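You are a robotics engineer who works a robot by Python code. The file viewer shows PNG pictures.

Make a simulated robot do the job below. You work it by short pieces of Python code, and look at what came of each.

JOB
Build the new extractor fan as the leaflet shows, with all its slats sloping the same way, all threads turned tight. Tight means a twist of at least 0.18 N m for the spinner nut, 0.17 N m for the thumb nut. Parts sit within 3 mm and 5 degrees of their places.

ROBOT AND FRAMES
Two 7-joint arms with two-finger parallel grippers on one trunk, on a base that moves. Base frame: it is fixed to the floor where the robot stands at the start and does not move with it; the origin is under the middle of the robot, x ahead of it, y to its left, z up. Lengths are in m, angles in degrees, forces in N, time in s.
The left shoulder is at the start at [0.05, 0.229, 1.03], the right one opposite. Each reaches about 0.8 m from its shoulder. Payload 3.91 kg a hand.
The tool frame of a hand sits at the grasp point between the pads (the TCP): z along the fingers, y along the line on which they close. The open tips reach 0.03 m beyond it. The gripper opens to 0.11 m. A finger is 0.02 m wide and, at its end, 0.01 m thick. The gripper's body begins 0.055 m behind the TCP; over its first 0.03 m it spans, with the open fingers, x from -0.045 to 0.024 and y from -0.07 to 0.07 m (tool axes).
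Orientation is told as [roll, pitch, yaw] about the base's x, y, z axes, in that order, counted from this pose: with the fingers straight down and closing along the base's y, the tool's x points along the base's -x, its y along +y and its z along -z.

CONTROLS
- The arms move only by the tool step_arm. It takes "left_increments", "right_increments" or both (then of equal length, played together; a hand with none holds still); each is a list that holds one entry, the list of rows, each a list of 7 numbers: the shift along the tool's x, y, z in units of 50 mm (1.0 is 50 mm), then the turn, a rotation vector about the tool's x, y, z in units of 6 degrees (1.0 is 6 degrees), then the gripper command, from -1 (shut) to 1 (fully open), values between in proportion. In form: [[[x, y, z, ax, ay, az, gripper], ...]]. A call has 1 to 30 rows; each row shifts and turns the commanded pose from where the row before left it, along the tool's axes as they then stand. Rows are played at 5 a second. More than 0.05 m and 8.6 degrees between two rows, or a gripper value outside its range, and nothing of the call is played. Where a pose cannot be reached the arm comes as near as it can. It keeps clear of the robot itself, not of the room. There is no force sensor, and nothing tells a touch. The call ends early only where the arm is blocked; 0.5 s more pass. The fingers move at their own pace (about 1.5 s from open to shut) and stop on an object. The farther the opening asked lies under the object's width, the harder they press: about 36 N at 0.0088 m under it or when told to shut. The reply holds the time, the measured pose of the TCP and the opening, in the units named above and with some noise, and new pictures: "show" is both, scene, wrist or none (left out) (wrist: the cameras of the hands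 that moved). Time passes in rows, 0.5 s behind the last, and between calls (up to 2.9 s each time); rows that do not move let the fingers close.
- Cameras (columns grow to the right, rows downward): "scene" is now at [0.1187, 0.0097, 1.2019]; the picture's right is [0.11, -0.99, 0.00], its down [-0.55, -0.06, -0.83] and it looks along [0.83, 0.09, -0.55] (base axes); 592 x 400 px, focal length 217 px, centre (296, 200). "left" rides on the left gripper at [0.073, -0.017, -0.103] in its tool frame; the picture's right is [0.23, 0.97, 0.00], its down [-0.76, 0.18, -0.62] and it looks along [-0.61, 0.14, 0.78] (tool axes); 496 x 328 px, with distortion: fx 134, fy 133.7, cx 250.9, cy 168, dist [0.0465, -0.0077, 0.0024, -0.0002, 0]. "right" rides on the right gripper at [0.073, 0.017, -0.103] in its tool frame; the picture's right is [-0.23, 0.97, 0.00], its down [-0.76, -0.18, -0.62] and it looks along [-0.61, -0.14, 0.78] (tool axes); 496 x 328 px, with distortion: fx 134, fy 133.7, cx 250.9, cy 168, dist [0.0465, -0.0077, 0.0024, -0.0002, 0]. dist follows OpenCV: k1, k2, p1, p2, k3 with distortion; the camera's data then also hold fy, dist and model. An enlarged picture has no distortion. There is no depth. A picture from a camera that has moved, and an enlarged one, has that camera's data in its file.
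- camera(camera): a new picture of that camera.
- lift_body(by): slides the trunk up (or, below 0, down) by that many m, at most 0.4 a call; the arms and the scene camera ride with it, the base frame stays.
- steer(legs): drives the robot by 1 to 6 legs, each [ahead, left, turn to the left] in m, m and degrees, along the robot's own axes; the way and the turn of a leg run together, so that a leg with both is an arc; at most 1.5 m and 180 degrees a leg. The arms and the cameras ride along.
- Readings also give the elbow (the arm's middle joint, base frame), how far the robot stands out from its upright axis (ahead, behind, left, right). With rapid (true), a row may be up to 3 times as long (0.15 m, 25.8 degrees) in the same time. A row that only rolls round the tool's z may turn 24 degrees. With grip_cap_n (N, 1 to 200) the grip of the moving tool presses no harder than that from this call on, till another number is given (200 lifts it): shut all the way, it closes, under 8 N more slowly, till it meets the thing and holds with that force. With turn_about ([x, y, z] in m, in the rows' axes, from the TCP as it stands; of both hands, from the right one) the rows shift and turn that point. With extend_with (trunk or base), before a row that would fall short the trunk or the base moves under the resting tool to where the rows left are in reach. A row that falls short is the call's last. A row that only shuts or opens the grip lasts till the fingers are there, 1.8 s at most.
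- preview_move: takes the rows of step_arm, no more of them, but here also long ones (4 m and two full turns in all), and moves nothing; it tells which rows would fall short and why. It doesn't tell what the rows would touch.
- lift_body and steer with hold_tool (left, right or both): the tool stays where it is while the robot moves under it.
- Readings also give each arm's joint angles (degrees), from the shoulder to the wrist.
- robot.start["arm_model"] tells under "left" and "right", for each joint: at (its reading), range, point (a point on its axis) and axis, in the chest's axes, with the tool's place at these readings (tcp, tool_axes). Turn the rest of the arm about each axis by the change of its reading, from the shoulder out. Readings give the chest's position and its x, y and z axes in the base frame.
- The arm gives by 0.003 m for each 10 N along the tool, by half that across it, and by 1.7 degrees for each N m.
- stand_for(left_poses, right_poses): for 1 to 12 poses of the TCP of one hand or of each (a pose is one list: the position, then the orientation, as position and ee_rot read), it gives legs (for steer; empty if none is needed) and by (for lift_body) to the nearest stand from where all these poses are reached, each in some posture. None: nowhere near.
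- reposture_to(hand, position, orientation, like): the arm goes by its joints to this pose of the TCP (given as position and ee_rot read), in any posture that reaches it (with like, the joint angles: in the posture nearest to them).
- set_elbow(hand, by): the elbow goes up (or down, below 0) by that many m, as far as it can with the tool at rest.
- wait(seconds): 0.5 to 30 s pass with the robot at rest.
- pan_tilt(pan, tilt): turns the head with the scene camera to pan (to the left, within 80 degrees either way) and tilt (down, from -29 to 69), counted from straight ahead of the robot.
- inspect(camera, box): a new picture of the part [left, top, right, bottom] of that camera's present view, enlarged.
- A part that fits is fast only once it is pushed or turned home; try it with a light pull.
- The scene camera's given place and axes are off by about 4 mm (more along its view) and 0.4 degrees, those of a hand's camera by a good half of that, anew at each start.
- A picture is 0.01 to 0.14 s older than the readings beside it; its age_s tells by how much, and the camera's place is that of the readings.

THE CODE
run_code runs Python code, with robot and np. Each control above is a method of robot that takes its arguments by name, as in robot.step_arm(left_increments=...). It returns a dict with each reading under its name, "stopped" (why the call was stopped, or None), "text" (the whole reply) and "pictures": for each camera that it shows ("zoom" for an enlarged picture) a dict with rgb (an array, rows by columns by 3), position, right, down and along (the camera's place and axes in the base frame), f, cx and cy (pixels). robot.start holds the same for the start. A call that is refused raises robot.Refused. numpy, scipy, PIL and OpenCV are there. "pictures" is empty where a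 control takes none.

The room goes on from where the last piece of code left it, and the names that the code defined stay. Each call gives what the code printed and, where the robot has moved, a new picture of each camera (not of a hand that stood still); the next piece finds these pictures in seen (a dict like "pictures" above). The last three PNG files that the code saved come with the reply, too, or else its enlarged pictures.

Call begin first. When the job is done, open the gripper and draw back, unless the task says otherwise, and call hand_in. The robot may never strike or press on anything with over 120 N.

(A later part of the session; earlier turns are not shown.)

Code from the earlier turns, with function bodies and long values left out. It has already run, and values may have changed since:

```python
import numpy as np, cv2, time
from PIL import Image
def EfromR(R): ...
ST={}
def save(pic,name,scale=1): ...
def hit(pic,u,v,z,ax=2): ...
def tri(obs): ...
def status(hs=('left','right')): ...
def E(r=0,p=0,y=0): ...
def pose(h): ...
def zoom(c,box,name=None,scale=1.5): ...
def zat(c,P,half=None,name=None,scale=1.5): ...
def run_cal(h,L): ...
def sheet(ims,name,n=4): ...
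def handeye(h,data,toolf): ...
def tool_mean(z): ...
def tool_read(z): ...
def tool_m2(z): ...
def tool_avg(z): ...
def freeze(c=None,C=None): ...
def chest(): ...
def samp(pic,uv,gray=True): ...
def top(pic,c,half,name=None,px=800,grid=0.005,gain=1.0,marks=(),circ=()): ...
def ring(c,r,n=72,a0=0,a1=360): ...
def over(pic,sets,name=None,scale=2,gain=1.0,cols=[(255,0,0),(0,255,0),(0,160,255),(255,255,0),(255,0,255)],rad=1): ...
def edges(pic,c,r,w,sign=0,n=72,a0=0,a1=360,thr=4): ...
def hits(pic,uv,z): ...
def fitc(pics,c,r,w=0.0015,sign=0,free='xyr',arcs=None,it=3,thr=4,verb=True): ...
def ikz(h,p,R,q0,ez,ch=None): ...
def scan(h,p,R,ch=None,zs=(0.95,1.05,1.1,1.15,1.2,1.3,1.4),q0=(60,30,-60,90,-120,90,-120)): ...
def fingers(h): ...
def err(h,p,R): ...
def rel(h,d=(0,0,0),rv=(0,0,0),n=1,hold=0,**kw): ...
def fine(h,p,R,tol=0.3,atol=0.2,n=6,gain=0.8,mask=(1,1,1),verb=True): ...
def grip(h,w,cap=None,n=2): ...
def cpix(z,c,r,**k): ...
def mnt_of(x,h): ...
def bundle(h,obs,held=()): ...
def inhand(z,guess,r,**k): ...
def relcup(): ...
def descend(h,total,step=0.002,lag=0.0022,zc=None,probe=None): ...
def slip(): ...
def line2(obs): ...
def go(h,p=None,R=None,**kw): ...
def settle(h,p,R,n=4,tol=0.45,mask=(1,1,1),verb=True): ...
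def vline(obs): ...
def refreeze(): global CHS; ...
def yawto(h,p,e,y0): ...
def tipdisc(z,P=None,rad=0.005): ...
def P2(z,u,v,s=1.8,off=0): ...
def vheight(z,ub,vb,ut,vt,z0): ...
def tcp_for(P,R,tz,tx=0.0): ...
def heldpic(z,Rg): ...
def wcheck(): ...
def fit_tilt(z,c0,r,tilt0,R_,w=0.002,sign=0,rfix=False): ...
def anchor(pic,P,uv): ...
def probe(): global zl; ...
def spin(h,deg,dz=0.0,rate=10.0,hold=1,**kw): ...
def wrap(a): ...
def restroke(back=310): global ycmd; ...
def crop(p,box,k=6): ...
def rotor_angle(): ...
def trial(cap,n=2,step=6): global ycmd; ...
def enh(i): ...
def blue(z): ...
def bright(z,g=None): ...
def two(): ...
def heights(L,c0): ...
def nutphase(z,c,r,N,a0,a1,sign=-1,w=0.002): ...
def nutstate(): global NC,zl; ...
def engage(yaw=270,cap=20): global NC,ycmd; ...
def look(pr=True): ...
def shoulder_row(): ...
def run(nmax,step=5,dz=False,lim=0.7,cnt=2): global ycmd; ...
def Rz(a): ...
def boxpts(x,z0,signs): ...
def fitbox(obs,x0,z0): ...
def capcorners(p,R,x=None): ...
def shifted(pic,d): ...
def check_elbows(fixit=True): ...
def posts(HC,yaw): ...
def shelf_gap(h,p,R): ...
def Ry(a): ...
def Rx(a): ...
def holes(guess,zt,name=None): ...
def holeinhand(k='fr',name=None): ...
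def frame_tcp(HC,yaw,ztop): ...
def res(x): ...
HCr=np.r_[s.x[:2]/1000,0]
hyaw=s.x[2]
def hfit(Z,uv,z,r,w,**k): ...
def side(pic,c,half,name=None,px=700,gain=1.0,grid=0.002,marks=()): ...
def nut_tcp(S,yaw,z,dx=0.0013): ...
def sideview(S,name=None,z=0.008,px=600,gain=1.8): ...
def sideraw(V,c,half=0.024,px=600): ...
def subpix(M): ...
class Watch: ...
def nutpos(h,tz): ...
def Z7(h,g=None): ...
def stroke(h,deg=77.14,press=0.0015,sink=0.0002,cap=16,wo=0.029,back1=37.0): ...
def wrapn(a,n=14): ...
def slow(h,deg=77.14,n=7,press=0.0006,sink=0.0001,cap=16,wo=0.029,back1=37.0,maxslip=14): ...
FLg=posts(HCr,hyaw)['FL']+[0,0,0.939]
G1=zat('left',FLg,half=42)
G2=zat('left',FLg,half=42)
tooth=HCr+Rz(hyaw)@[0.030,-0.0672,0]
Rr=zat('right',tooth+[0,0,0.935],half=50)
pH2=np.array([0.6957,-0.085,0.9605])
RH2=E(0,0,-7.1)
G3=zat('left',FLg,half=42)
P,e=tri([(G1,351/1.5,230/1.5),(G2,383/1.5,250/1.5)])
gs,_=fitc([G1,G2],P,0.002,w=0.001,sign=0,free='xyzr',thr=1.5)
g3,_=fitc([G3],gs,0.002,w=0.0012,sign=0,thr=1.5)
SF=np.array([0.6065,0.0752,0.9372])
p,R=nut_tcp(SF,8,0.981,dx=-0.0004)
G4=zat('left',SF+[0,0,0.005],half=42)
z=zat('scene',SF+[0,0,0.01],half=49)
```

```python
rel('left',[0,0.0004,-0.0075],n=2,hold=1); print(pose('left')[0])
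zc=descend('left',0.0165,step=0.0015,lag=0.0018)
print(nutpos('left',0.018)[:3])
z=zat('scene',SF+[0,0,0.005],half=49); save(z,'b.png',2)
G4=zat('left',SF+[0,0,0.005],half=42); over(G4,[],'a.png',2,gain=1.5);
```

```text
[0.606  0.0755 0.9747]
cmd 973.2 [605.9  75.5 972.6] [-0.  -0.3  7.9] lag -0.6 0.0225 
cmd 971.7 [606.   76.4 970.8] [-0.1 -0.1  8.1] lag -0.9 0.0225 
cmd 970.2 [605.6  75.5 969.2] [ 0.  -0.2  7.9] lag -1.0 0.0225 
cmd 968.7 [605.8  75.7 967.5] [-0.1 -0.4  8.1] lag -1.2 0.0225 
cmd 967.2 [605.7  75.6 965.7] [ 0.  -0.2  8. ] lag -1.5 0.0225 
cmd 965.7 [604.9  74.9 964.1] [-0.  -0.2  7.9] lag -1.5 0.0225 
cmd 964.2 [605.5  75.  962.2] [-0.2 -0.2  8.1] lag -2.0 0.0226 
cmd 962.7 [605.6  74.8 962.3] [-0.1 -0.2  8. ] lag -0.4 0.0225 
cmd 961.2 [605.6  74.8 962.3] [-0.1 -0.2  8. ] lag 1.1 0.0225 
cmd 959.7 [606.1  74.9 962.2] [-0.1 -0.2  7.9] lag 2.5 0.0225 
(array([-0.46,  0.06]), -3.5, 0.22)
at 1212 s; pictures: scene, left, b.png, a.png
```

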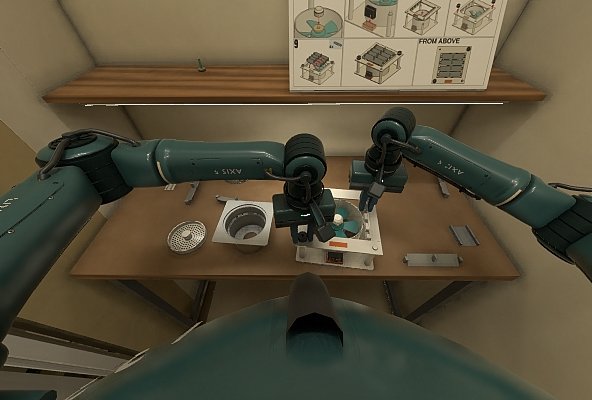

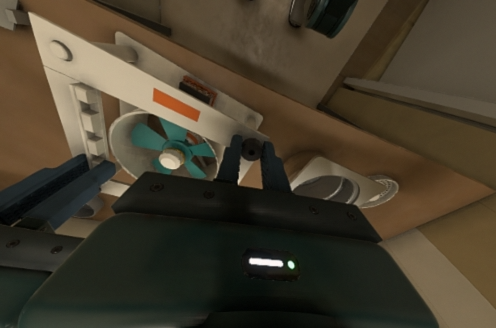

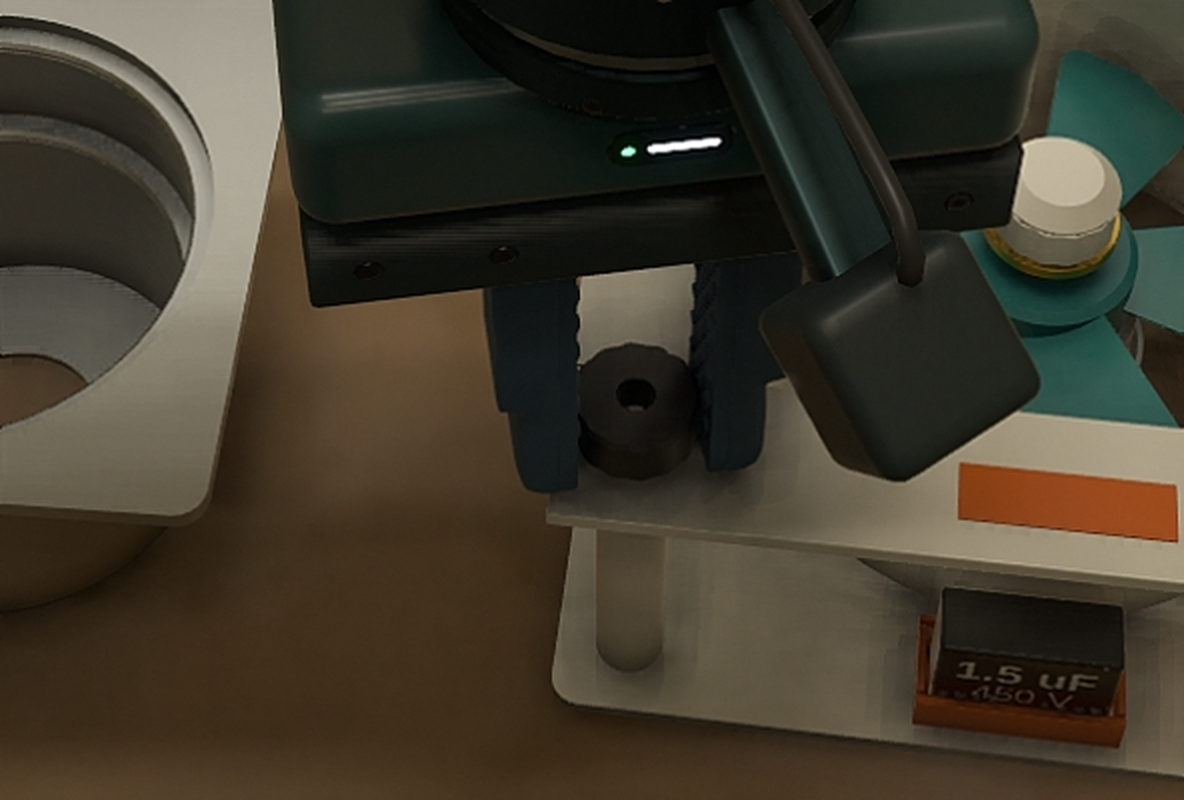

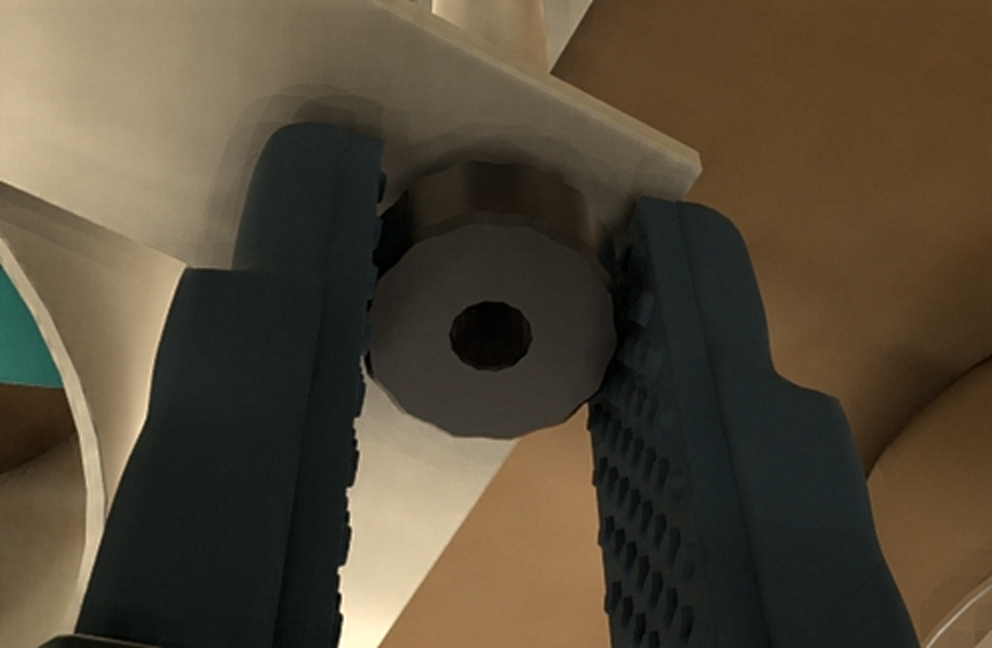

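```python
rel('left',[0,0,0.0012],hold=0)
spin('left',80,rate=13); print(pose('left')[0],EfromR(pose('left')[1]),ST['left_joint angles'])
rel('left',[0,0,0.0018],hold=1); grip('left',0.029,n=4)
spin('left',-37,rate=19); settle('left',np.r_[0.6062,0.0752,0.9615],E(0,0,-35),n=3); print(nutpos('left',0.017)[:3])
V=zat('scene',SF+[0,0,0.004],half=42); save(V,'b.png',1.5)
im=sideraw(V,SF+[0,-0.008,0]); Image.fromarray(np.clip(im*1.5,0,255).astype(np.uint8)).save('a.png')
```

```text
[0.6055 0.0748 0.9619] [ -0.0478  -0.2443 -72.0543] [83.7, 15.5, -93.8, 104.6, -97.3, 86.0, -162.6]
opening 0.0286
settle 2 [0.37 0.34 0.47] [-0.04  0.07  0.16]
(array([-0.29, -0.02]), 11.1, 0.09)
at 1219 s; pictures: scene, left, b.png, a.png
```

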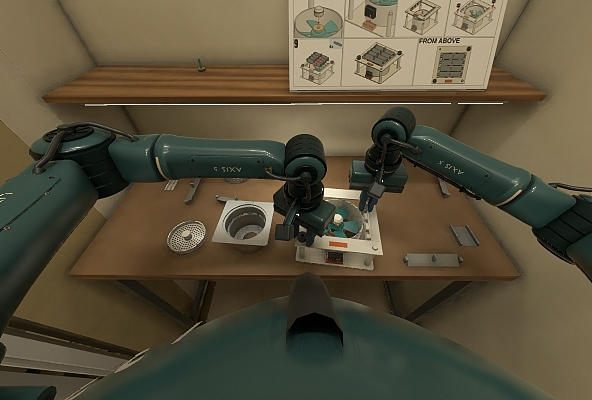

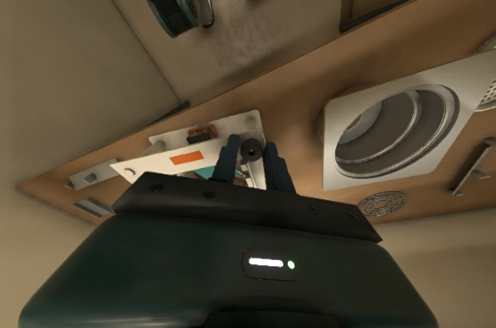

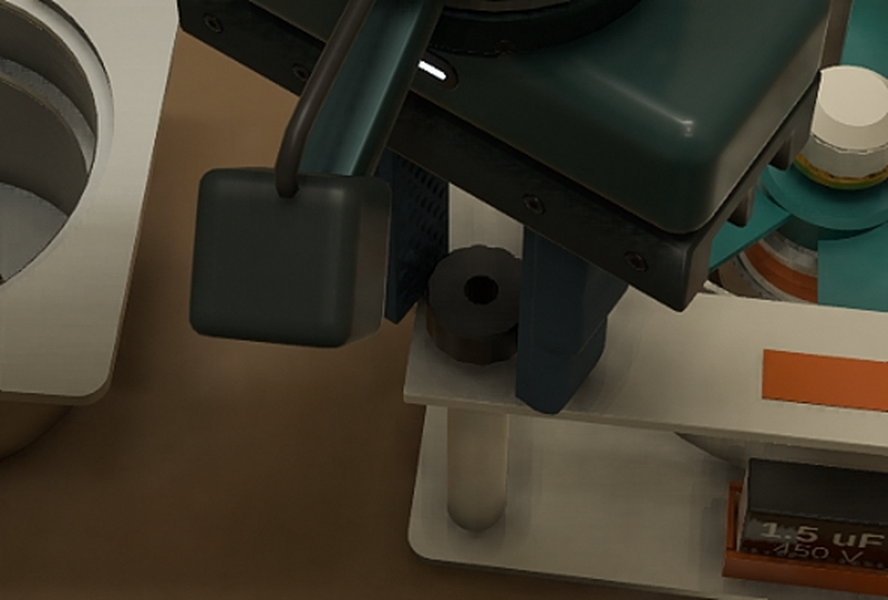

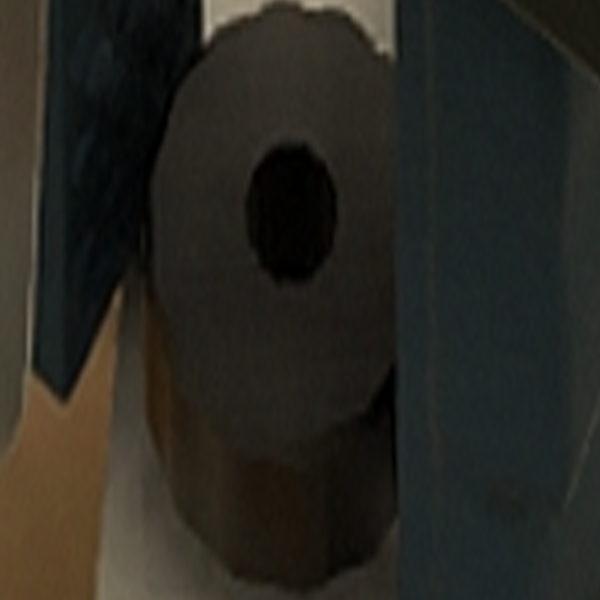

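```python
class Watch2(Watch):
    def img(s):
        V=zat('scene',SF+[0,0,0.004],half=42);s.last=sideraw(V,s.c,0.048,1200);return s.last
W=Watch2('scene',SF+[0,-0.008,-0.008],None,(330,880,640,1100),(525,320,660,500))
im=np.clip(W.first*1.5,0,255).astype(np.uint8).copy();cv2.rectangle(im,(330,880),(640,1100),(255,0,0),2);cv2.rectangle(im,(525,320),(660,500),(0,255,0),2);Image.fromarray(im[::2,::2]).save('a.png')
print(W())
for i in range(6): stroke('left',sink=0.0001,press=0.0015,cap=16)
status(); Image.fromarray(np.clip(np.hstack([W.first,W.last])[::2,::2]*1.8,0,255).astype(np.uint8)).save('b.png')
```

```text
ref [-0.   -0.01](1.00) nut dx 0.00 sunk 0.00 (1.00)
[606.1  74.9 960. ] [ -0.2  -0.  -72.1] 0.0232 held (array([-0.6 ,  0.14]), -5.4, 0.15) | ref [-0.19 -0.46](0.98) nut dx -0.07 sunk 0.19 (0.87)
[606.3  76.3 959.6] [ -0.2   0.2 -72. ] 0.0227 held (array([-1.54,  0.16]), -5.0, 0.22) | ref [-0.48 -0.76](0.99) nut dx -0.05 sunk 0.41 (0.83)
[605.5  75.7 960.9] [ -0.1  -0.  -71.7] 0.0232 held (array([-0.97, -0.04]), -5.4, 0.24) | ref [-0.44 -0.73](0.98) nut dx -0.06 sunk 0.62 (0.86)
[606.8  76.1 960.1] [ -0.3   0.1 -72.2] 0.0231 held (array([-0.99,  0.02]), -3.1, 0.25) | ref [-0.64 -1.13](0.98) nut dx -0.11 sunk 0.96 (0.86)
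[605.4  76.1 959.2] [ -0.2  -0.1 -72.3] 0.0231 held (array([-1.36,  0.13]), -3.7, 0.22) | ref [-0.58 -0.32](0.99) nut dx -0.12 sunk 0.93 (0.83)
[606.2  75.4 959.6] [ -0.4   0.4 -72.1] 0.023 held (array([-0.85,  0.01]), -3.8, 0.2) | ref [-0.31 -0.78](0.99) nut dx -0.09 sunk 1.21 (0.79)
left [0.6066 0.0754 0.9593] [ -0.3   0.  -34.8] open 0.0291 J [82.8, 15.6, -93.3, 104.2, -97.8, 86.4, -125.9] el [0.581 0.374 1.172]
right [ 0.6955 -0.085   0.9605] [ 0.1  0.  -7.2] open 0.0095 J [62.1, 36.9, -63.5, 100.0, -110.5, 101.8, -116.9] el [ 0.514 -0.316  1.093]
chest [0.2311 0.0815 1.2088] hd 8.3 out [0.512, 0.295, 0.343, 0.472] t 1252.8
at 1253 s; pictures: scene, a.png, b.png
```

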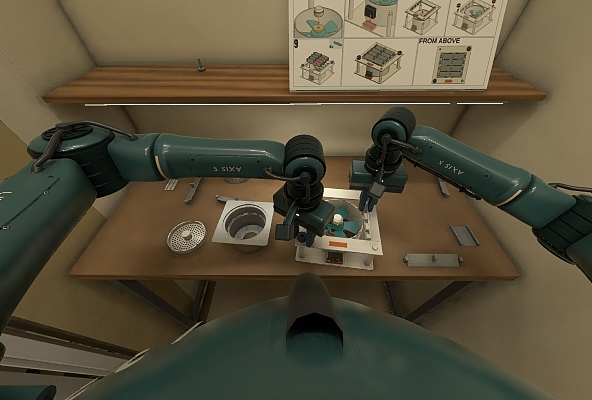

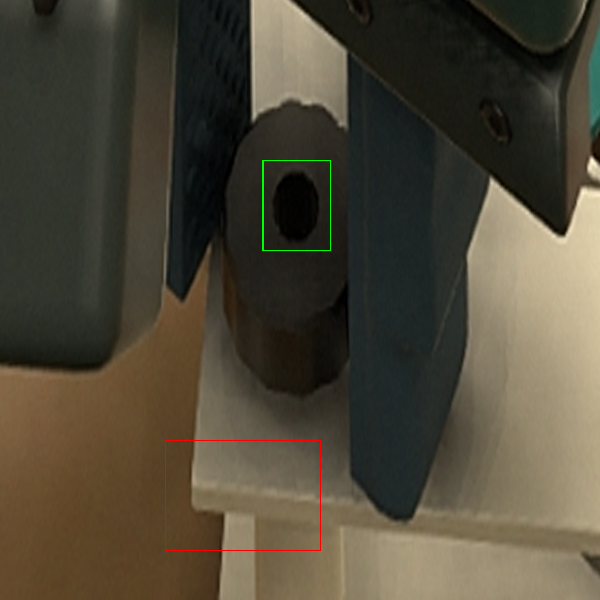

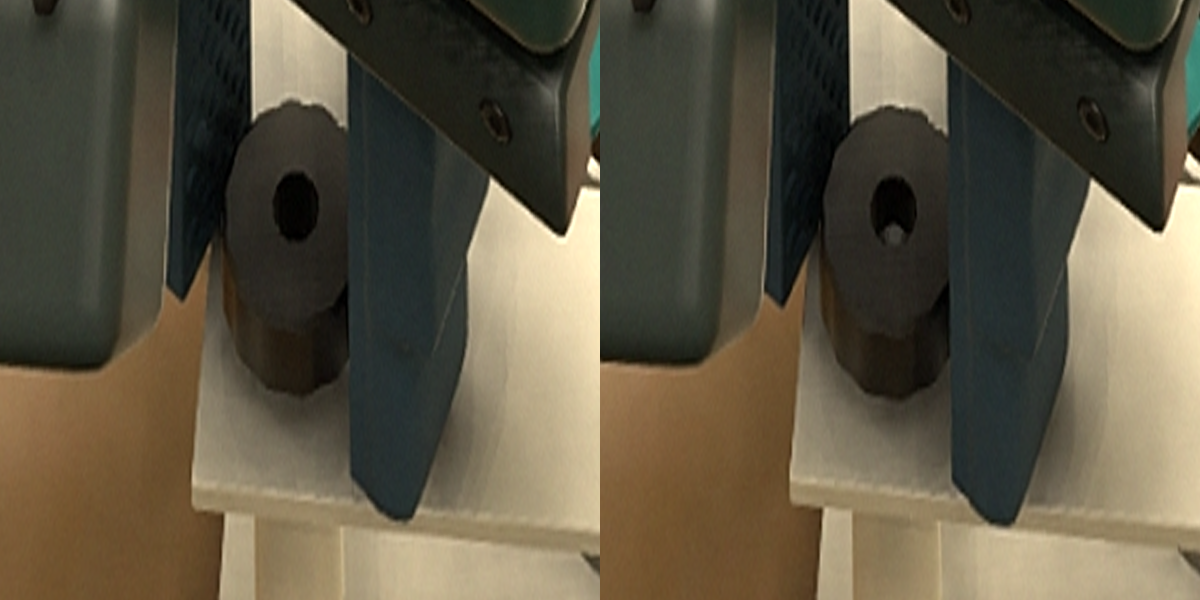

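```python
for i in range(9): stroke('left',sink=0.0001,press=0.0008,cap=16)
for i in range(5):
    if slow('left',cap=18,n=9,maxslip=28)>24: break
status(); Image.fromarray(np.clip(np.hstack([W.first,W.last])[::2,::2]*1.8,0,255).astype(np.uint8)).save('b.png')
```

```text
[605.6  75.  959.3] [  0.1  -0.  -72.3] 0.0227 held (array([-0.27,  0.14]), -2.4, 0.2) | ref [-0.53 -0.07](0.98) nut dx -0.11 sunk 1.34 (0.90)
[605.9  75.3 959.1] [ -0.1   0.3 -72.1] 0.0235 held (array([-0.31,  0.01]), -3.6, 0.19) | ref [-0.58 -0.09](0.98) nut dx -0.14 sunk 1.52 (0.82)
[605.7  75.7 959.8] [ -0.2   0.1 -72.2] 0.0224 held (array([-0.01, -0.14]), -0.3, 0.24) | ref [-0.49 -0.46](0.98) nut dx -0.16 sunk 1.91 (0.77)
[605.6  75.5 959.9] [ -0.1   0.2 -72.2] 0.023 held (array([-0.09, -0.15]), -2.8, 0.14) | ref [-0.36 -0.35](0.97) nut dx -0.11 sunk 1.88 (0.73)
[605.8  75.5 959.2] [ -0.4   0.  -72.5] 0.023 held (array([-0.59, -0.04]), -1.6, 0.26) | ref [-0.29 -0.42](0.98) nut dx -0.15 sunk 2.14 (0.67)
[606.   75.9 959.2] [  0.1   0.2 -72.1] 0.0228 held (array([-0.18, -0.08]), -2.6, 0.19) | ref [-0.5  -0.53](0.98) nut dx -0.18 sunk 2.43 (0.67)
[605.8  75.5 959.4] [  0.1   0.1 -72.5] 0.0233 held (array([-0.49, -0.11]), -3.4, 0.19) | ref [-0.5  -0.53](0.98) nut dx -0.17 sunk 2.63 (0.66)
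[605.1  76.1 958.7] [ -0.2   0.2 -72.2] 0.0229 held (array([-1.26, -0.15]), -0.5, 0.13) | ref [-0.02 -0.05](0.97) nut dx -0.22 sunk 0.74 (0.55)
[605.7  76.4 958.7] [ -0.3   0.4 -72.2] 0.0231 held (array([-0.89, -0.2 ]), -3.5, 0.18) | ref [-0.   -0.12](0.97) nut dx -0.30 sunk 0.53 (0.52)
turned 77 ph [-3.8, -4.1, -4.3, -3.2, -4.9, -3.1, -2.6, -4.9, -2.4, -0.5] slip 3.3 op [22.9 22.9 22.9 22.9 22.9 22.9 22.9 22.9 22.9 22.9] | ref [-0.78 -0.44](0.97) nut dx -0.07 sunk 0.05 (0.46)
turned 77 ph [-2.8, -4.0, -1.9, -3.7, -4.0, -4.2, -4.1, -4.0, -2.7, -2.4] slip 0.4 op [23.1 23.1 23.  22.7 22.7 22.7 22.7 22.7 22.7 23.2] | ref [-0.42 -0.14](0.97) nut dx -0.07 sunk -0.51 (0.43)
turned 77 ph [-2.1, -1.0, 2.7, -0.3, 0.3, 0.2, 0.3, 0.4, 1.5, 2.1] slip 4.2 op [22.7 22.7 22.7 22.7 22.7 22.7 22.7 22.7 22.6 22.6] | ref [-0.46 -0.47](0.97) nut dx -0.37 sunk -1.04 (0.39)
turned 69 ph [1.6, 11.5, -1.8, -2.3, -4.8, -1.4, -1.7, -1.7, 6.6] slip 30.7 op [23.  23.  22.8 22.8 22.8 22.8 22.8 23.  23.1] | ref [0.07 0.29](0.96) nut dx -0.25 sunk -1.05 (0.38)
left [0.6065 0.0747 0.9589] [ -0.    0.  -35.1] open 0.0292 J [83.2, 15.3, -93.8, 104.1, -97.7, 86.2, -125.9] el [0.581 0.375 1.17 ]
right [ 0.6955 -0.085   0.9605] [ 0.1  0.  -7.1] open 0.0095 J [62.1, 36.9, -63.5, 100.0, -110.5, 101.8, -117.0] el [ 0.514 -0.316  1.093]
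chest [0.2311 0.0815 1.2088] hd 8.3 out [0.512, 0.295, 0.342, 0.472] t 1336.8
at 1337 s; pictures: scene, b.png
```

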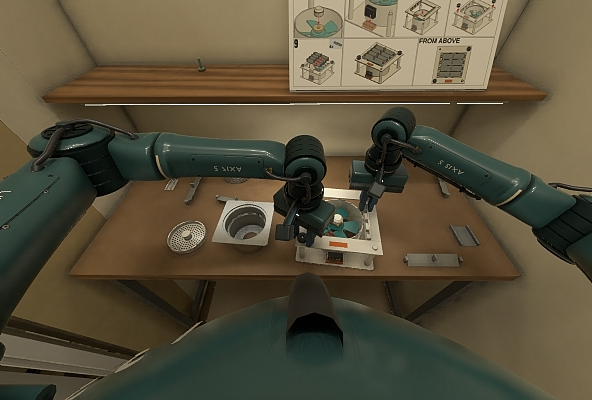

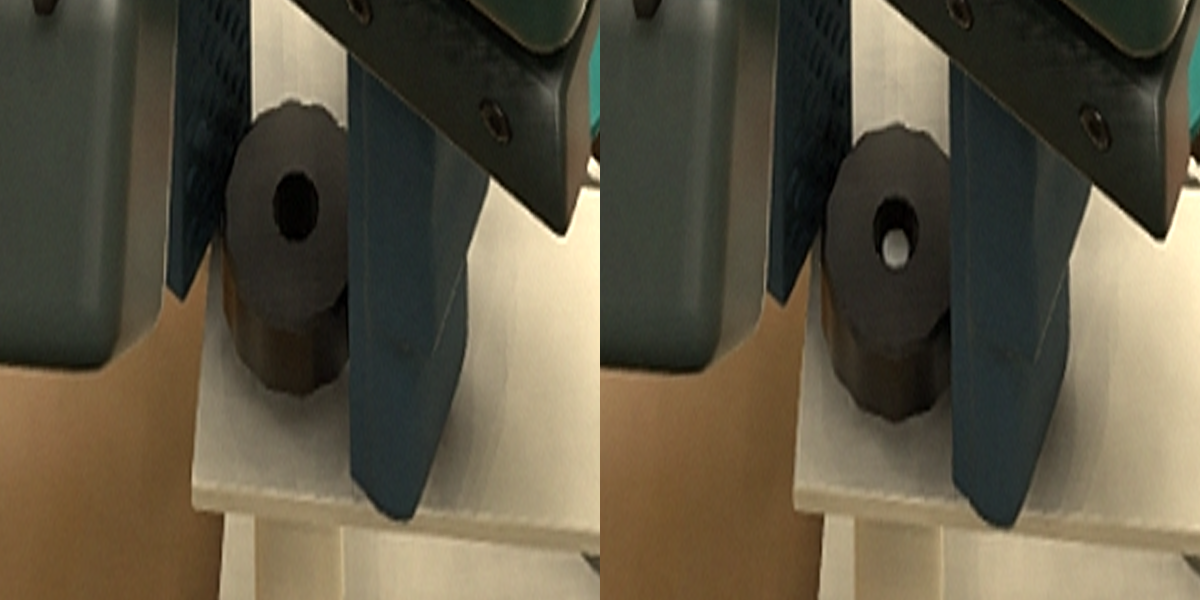

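```python
W=Watch2('scene',SF+[0,-0.008,-0.008],None,(330,880,640,1100),(460,220,680,330))
for i in range(3):
    if slow('left',cap=25,n=9,sink=0,maxslip=30)>28: break
status(); Image.fromarray(np.clip(np.hstack([W.first,W.last])[::2,::2]*1.8,0,255).astype(np.uint8)).save('b.png')
```

```text
turned 69 ph [-6.5, -2.5, 6.4, -4.6, -5.8, -4.5, -4.8, -5.2, 1.1] slip 33.3 op [22.9 22.8 22.7 22.7 22.4 22.4 22.7 22.7 23.1] | ref [-0.44 -0.43](0.98) nut dx -0.79 sunk 0.21 (0.93)
left [0.607  0.0764 0.9589] [  0.  -0. -35.] open 0.029 J [83.2, 15.6, -93.8, 104.3, -97.8, 86.2, -125.9] el [0.582 0.377 1.168]
right [ 0.6955 -0.085   0.9605] [ 0.1  0.  -7.2] open 0.0095 J [62.1, 36.9, -63.5, 100.0, -110.5, 101.8, -116.9] el [ 0.514 -0.316  1.093]
chest [0.2311 0.0815 1.2088] hd 8.3 out [0.511, 0.295, 0.344, 0.472] t 1344.8
at 1345 s; pictures: scene, b.png
```

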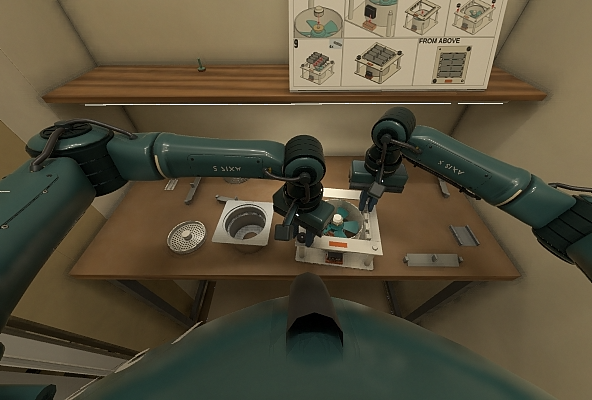

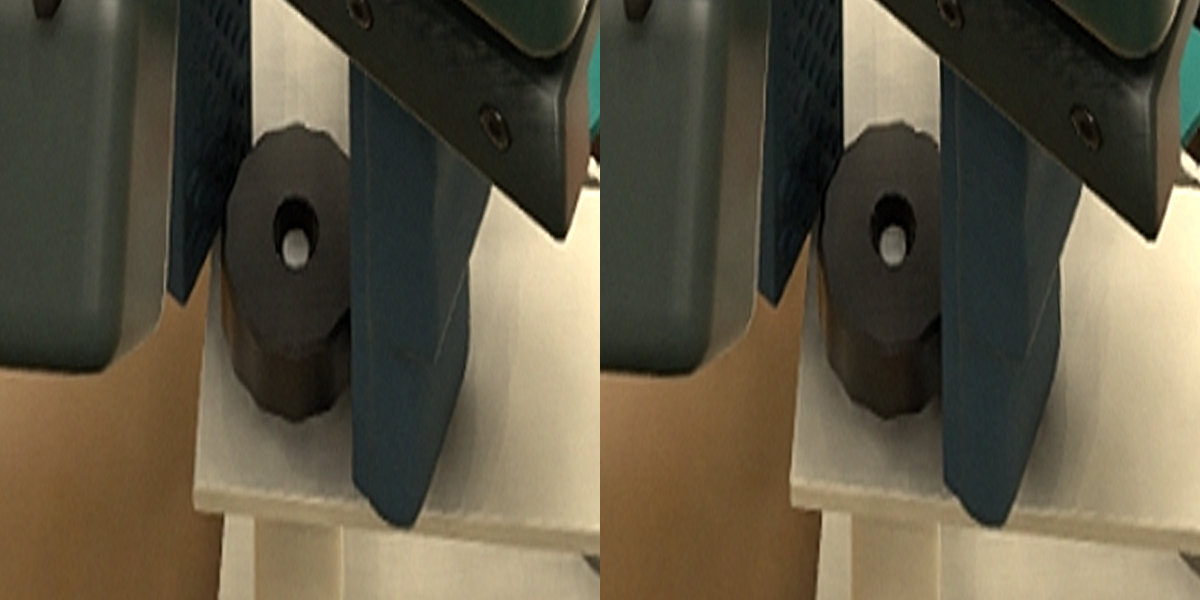

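```python
slow('left',cap=25,n=9,sink=0,maxslip=45)
status(); Image.fromarray(np.clip(np.hstack([W.first,W.last])[::2,::2]*1.8,0,255).astype(np.uint8)).save('b.png')
```

```text
turned 51 ph [8.1, -6.7, 2.3, 4.5, -10.6, -1.1, 4.9] slip 48.2 op [22.5 23.2 23.  22.5 22.5 23.1 22.9] | ref [-0.28 -0.34](0.98) nut dx 0.07 sunk 0.18 (0.97)
left [0.6055 0.0748 0.959 ] [ -0.2   0.1 -35.1] open 0.0289 J [83.2, 15.4, -93.8, 104.3, -97.6, 86.1, -125.8] el [0.581 0.374 1.172]
right [ 0.6955 -0.085   0.9605] [ 0.1  0.  -7.2] open 0.0095 J [62.1, 36.9, -63.5, 100.0, -110.5, 101.8, -116.9] el [ 0.514 -0.316  1.093]
chest [0.2311 0.0815 1.2088] hd 8.3 out [0.512, 0.295, 0.343, 0.472] t 1352.1
at 1352 s; pictures: scene, b.png
```

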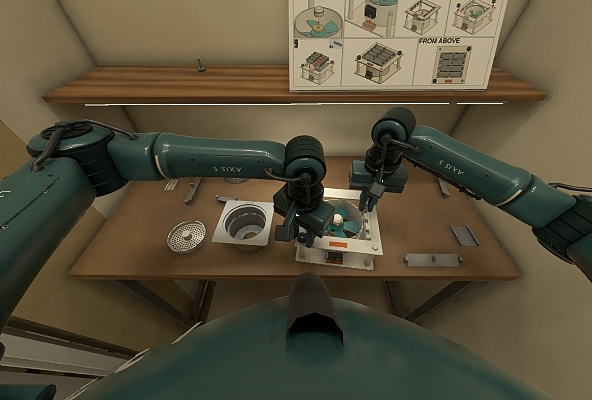

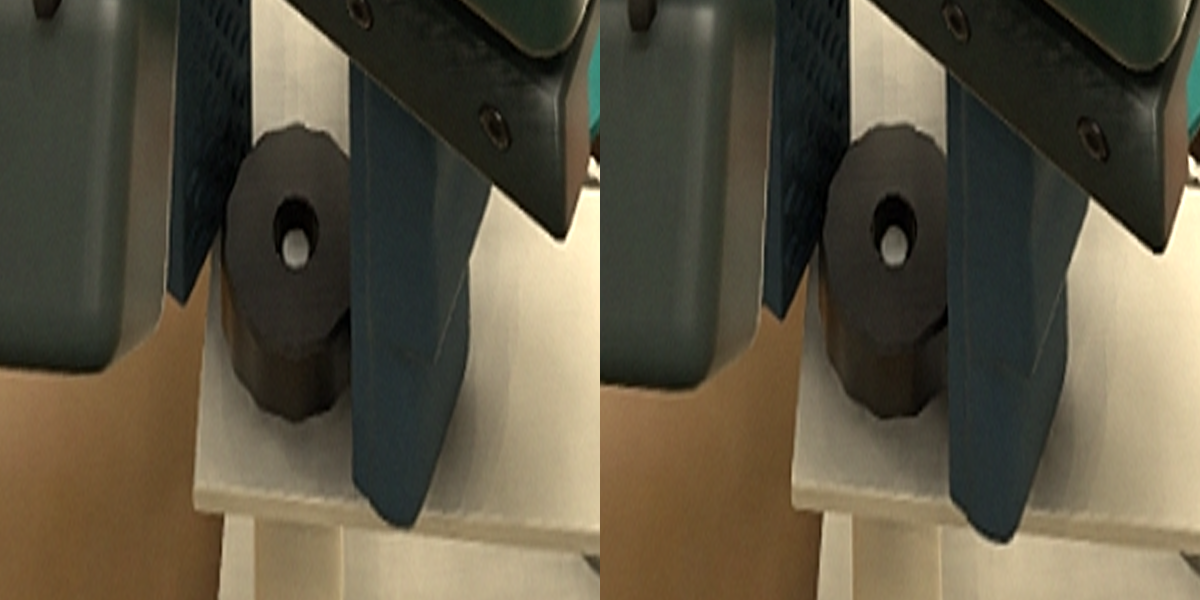

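```python
p,R=pose('left'); go('left',p+[0,0,0.035],R,w=0.034,step=0.012)
grip('right',0.024,n=4); p,R=pose('right'); go('right',p+[0,0,0.035],R,step=0.012)
go('left',(0.66,0.21,1.01),E(0,0,20),ang=7); status()
z=zoom('scene',[292,38,372,92],'a.png',2); z=zoom('scene',[340,36,420,90],'b.png',2); z=zoom('scene',[412,38,492,92],'c.png',2)
```

```text
opening 0.0242
left [0.662  0.2113 1.0111] [-0.2  0.1 19.8] open 0.0339 J [87.0, 37.9, -87.7, 107.3, -92.0, 90.9, -91.0] el [0.537 0.487 1.196]
right [ 0.6975 -0.0853  0.9961] [ 0.1 -0.  -7.1] open 0.0242 J [56.6, 31.3, -48.7, 100.4, -116.2, 114.5, -119.9] el [ 0.515 -0.295  1.071]
chest [0.2311 0.0815 1.2085] hd 8.3 out [0.514, 0.295, 0.462, 0.45] t 1359.0
at 1359 s; pictures: scene, right, left, a.png, b.png, c.png
```

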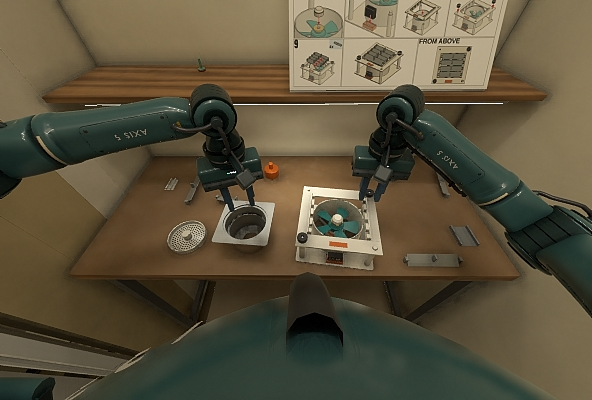

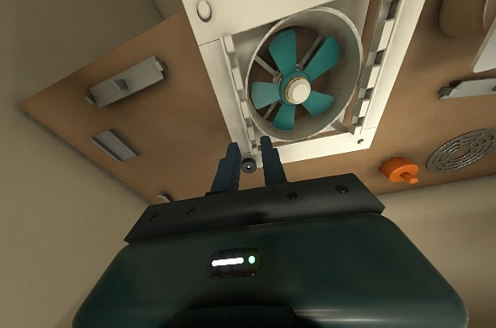

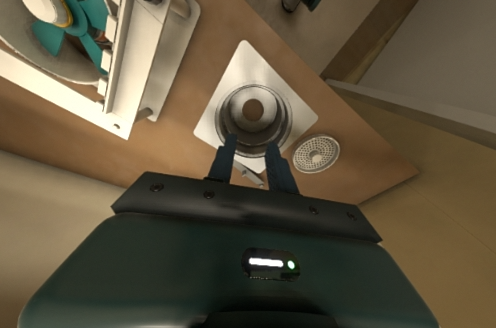

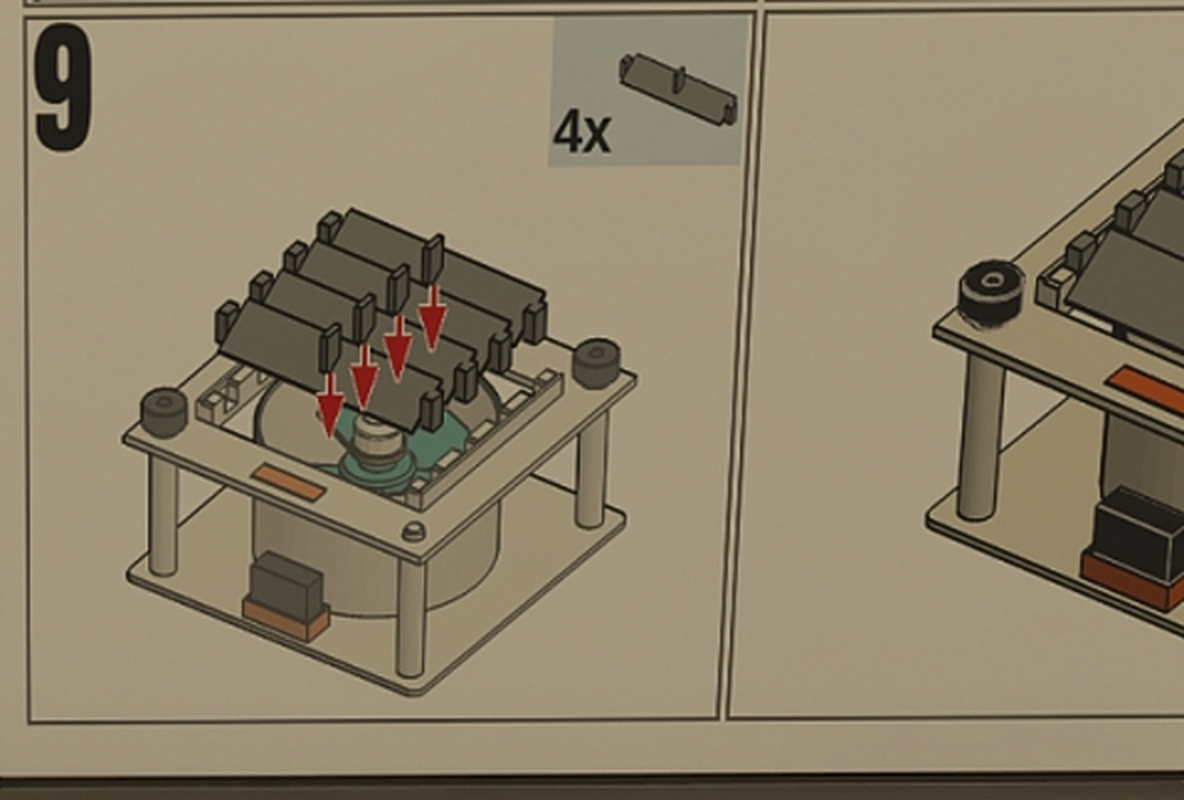

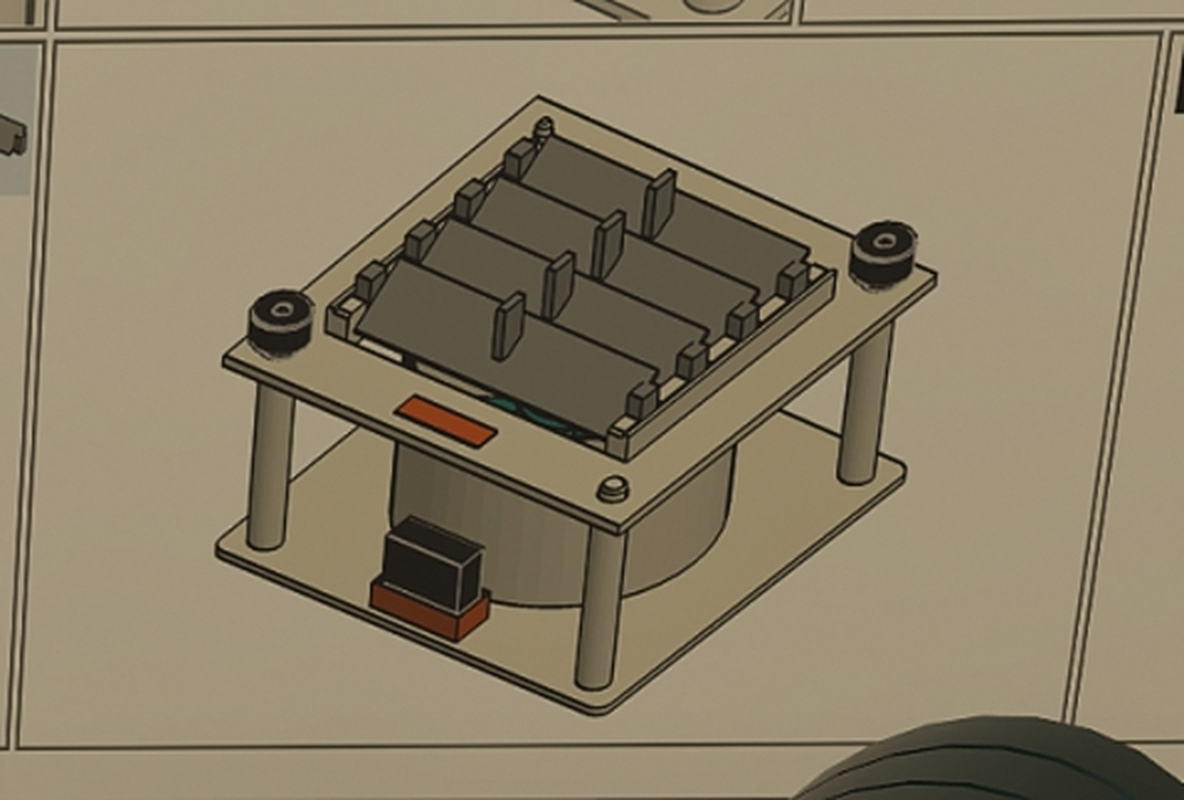

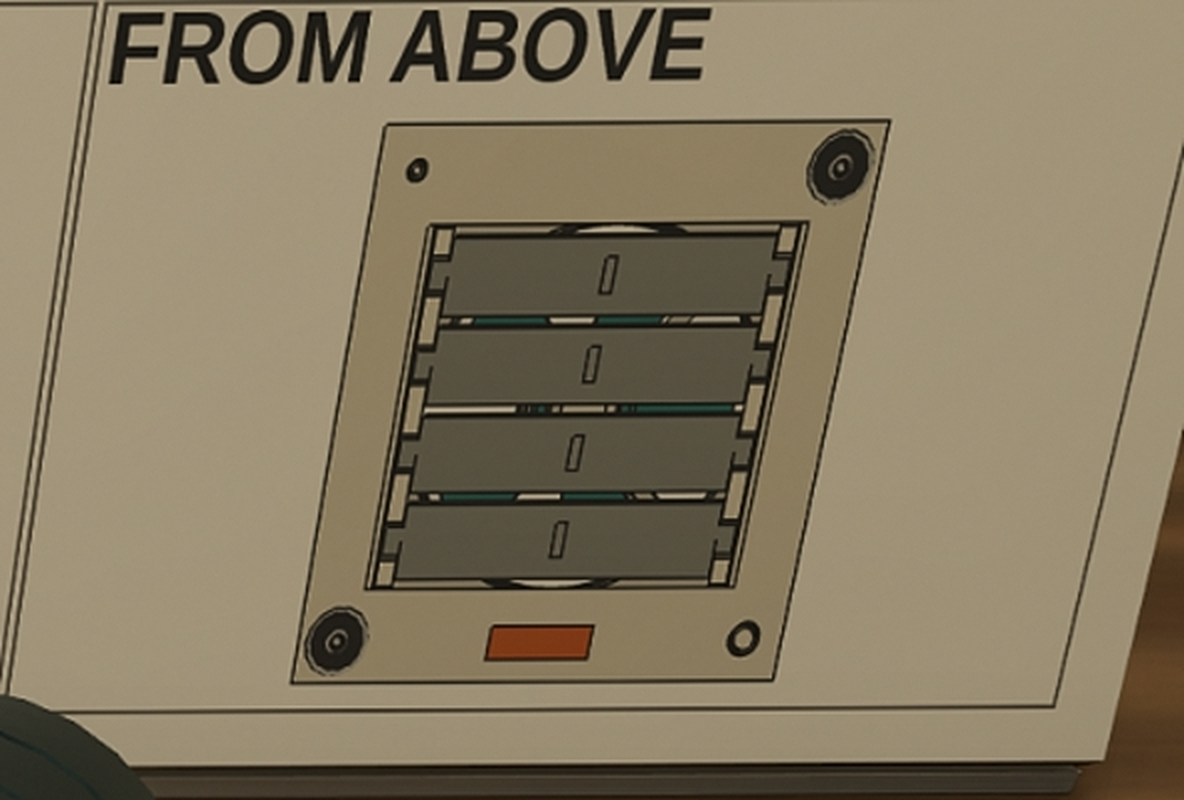

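```python
for c in ([0.231,0.0815,1.21],[0.17,0.09,1.21]):
    ch2=(np.array(c),chest()[1]); print('== chest',c)
    for pit,yaw in((0,0),(0,-180),(-20,0)):
        scan('right',(0.589,-0.245,0.90),E(0,pit,yaw),ch=ch2,zs=(0.9,1.0),q0=(40,30,-20,90,-150,100,-140-yaw))
    scan('right',(0.589,-0.245,0.95),E(0,0,-180),ch=ch2,zs=(0.9,),q0=(40,30,-20,90,-150,100,40))
    scan('right',(0.62,-0.15,1.01),E(0,0,-180),ch=ch2,zs=(0.9,),q0=(40,30,-20,90,-150,100,40))
print('R slat')
scan('right',(0.868,-0.394,0.90),E(0,0,-90),zs=(1.0,),q0=(50,30,-20,60,-150,95,-90))
scan('right',(0.868,-0.394,0.90),Ry(-25)@E(0,0,-90),zs=(1.0,),q0=(50,30,-20,60,-150,95,-90))
scan('right',(0.868,-0.394,0.90),E(0,-30,-90),zs=(1.0,),q0=(50,30,-20,60,-150,95,-90))
z=zat('right',(0.589,-0.245,0.865),half=70); save(z,'a.png',2)
z=zat('scene',(0.868,-0.394,0.865),half=49); save(z,'b.png',1.5)
z=zat('scene',(0.80,0.33,0.865),half=60); save(z,'c.png',2)
```

```text
== chest [0.231, 0.0815, 1.21]
right (0.589, -0.245, 0.9) [0. 0. 0.]
    [   7.   40.   -5.  119. -134.  115. -156.] err 0.0 0.0 el [ 0.33  -0.346  0.976] wr [ 0.589 -0.245  1.09 ]
    [   8.   47.  -10.  119. -129.  110. -151.] err 0.0 0.0 el [ 0.331 -0.371  1.   ] wr [ 0.589 -0.245  1.09 ]
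right (0.589, -0.245, 0.9) [   0.    0. -180.]
    [   7.   40.   -5.  119. -134.  115.   24.] err 0.0 0.0 el [ 0.33  -0.346  0.976] wr [ 0.589 -0.245  1.09 ]
    [   8.   47.  -10.  119. -129.  110.   29.] err 0.0 0.0 el [ 0.331 -0.371  1.   ] wr [ 0.589 -0.245  1.09 ]
right (0.589, -0.245, 0.9) [  0. -20.   0.]
    [  -7.   24.   11.  130. -153.  104. -172.] err 0.0 0.0 el [ 0.266 -0.277  0.928] wr [ 0.524 -0.245  1.079]
    [ -10.   47.    0.  130. -140.   90. -152.] err 0.0 0.0 el [ 0.265 -0.376  1.   ] wr [ 0.524 -0.245  1.079]
right (0.589, -0.245, 0.95) [   0.    0. -180.]
    [  14.   51.  -10.  122. -120.  115.   34.] err 0.0 0.0 el [ 0.35  -0.385  1.022] wr [ 0.589 -0.245  1.14 ]
right (0.62, -0.15, 1.01) [   0.    0. -180.]
    [  49.   48.  -42.  120. -107.  115.   57.] err 0.0 0.0 el [ 0.454 -0.369  1.078] wr [ 0.62 -0.15  1.2 ]
== chest [0.17, 0.09, 1.21]
right (0.589, -0.245, 0.9) [0. 0. 0.]
    [  19.   36.   -9.  105. -139.  115. -162.] err 0.0 0.0 el [ 0.32  -0.318  0.977] wr [ 0.589 -0.245  1.09 ]
    [  21.   43.  -16.  105. -131.  110. -157.] err 0.0 0.0 el [ 0.32  -0.345  1.   ] wr [ 0.589 -0.245  1.09 ]
right (0.589, -0.245, 0.9) [   0.    0. -180.]
    [  19.   36.   -9.  105. -139.  115.   18.] err 0.0 0.0 el [ 0.32  -0.318  0.977] wr [ 0.589 -0.245  1.09 ]
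    [  21.   43.  -16.  105. -131.  110.   23.] err 0.0 0.0 el [ 0.32  -0.345  1.   ] wr [ 0.589 -0.245  1.09 ]
right (0.589, -0.245, 0.9) [  0. -20.   0.]
    [   4.   26.    5.  118. -153.  102. -172.] err 0.0 0.0 el [ 0.262 -0.277  0.935] wr [ 0.524 -0.245  1.079]
    [   5.   47.   -9.  118. -138.   90. -154.] err 0.0 0.0 el [ 0.259 -0.364  1.   ] wr [ 0.524 -0.245  1.079]
right (0.589, -0.245, 0.95) [   0.    0. -180.]
    [  27.   46.  -17.  108. -124.  115.   28.] err 0.0 0.0 el [ 0.336 -0.359  1.023] wr [ 0.589 -0.245  1.14 ]
right (0.62, -0.15, 1.01) [   0.    0. -180.]
    [  53.   43.  -43.  106. -112.  115.   47.] err 0.0 0.0 el [ 0.419 -0.339  1.08 ] wr [ 0.62 -0.15  1.2 ]
R slat
right (0.868, -0.394, 0.9) [  0.   0. -90.]
    [  75.   25.  -39.    8. -136.   73. -110.] err 8.4 8.6 el [ 0.562 -0.266  1.148] wr [ 0.834 -0.38   1.089]
right (0.868, -0.394, 0.9) [ 25.   0. -90.]
    [  51.   23.   10.   45. -164.   76. -114.] err 0.0 0.0 el [ 0.514 -0.272  1.045] wr [ 0.788 -0.394  1.072]
right (0.868, -0.394, 0.9) [  0. -30. -90.]
    [  74.   18.  -67.    8. -141.   71.  -93.] err 2.8 2.8 el [ 0.574 -0.224  1.135] wr [ 0.856 -0.298  1.064]
at 1359 s; pictures: a.png, b.png, c.png
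```

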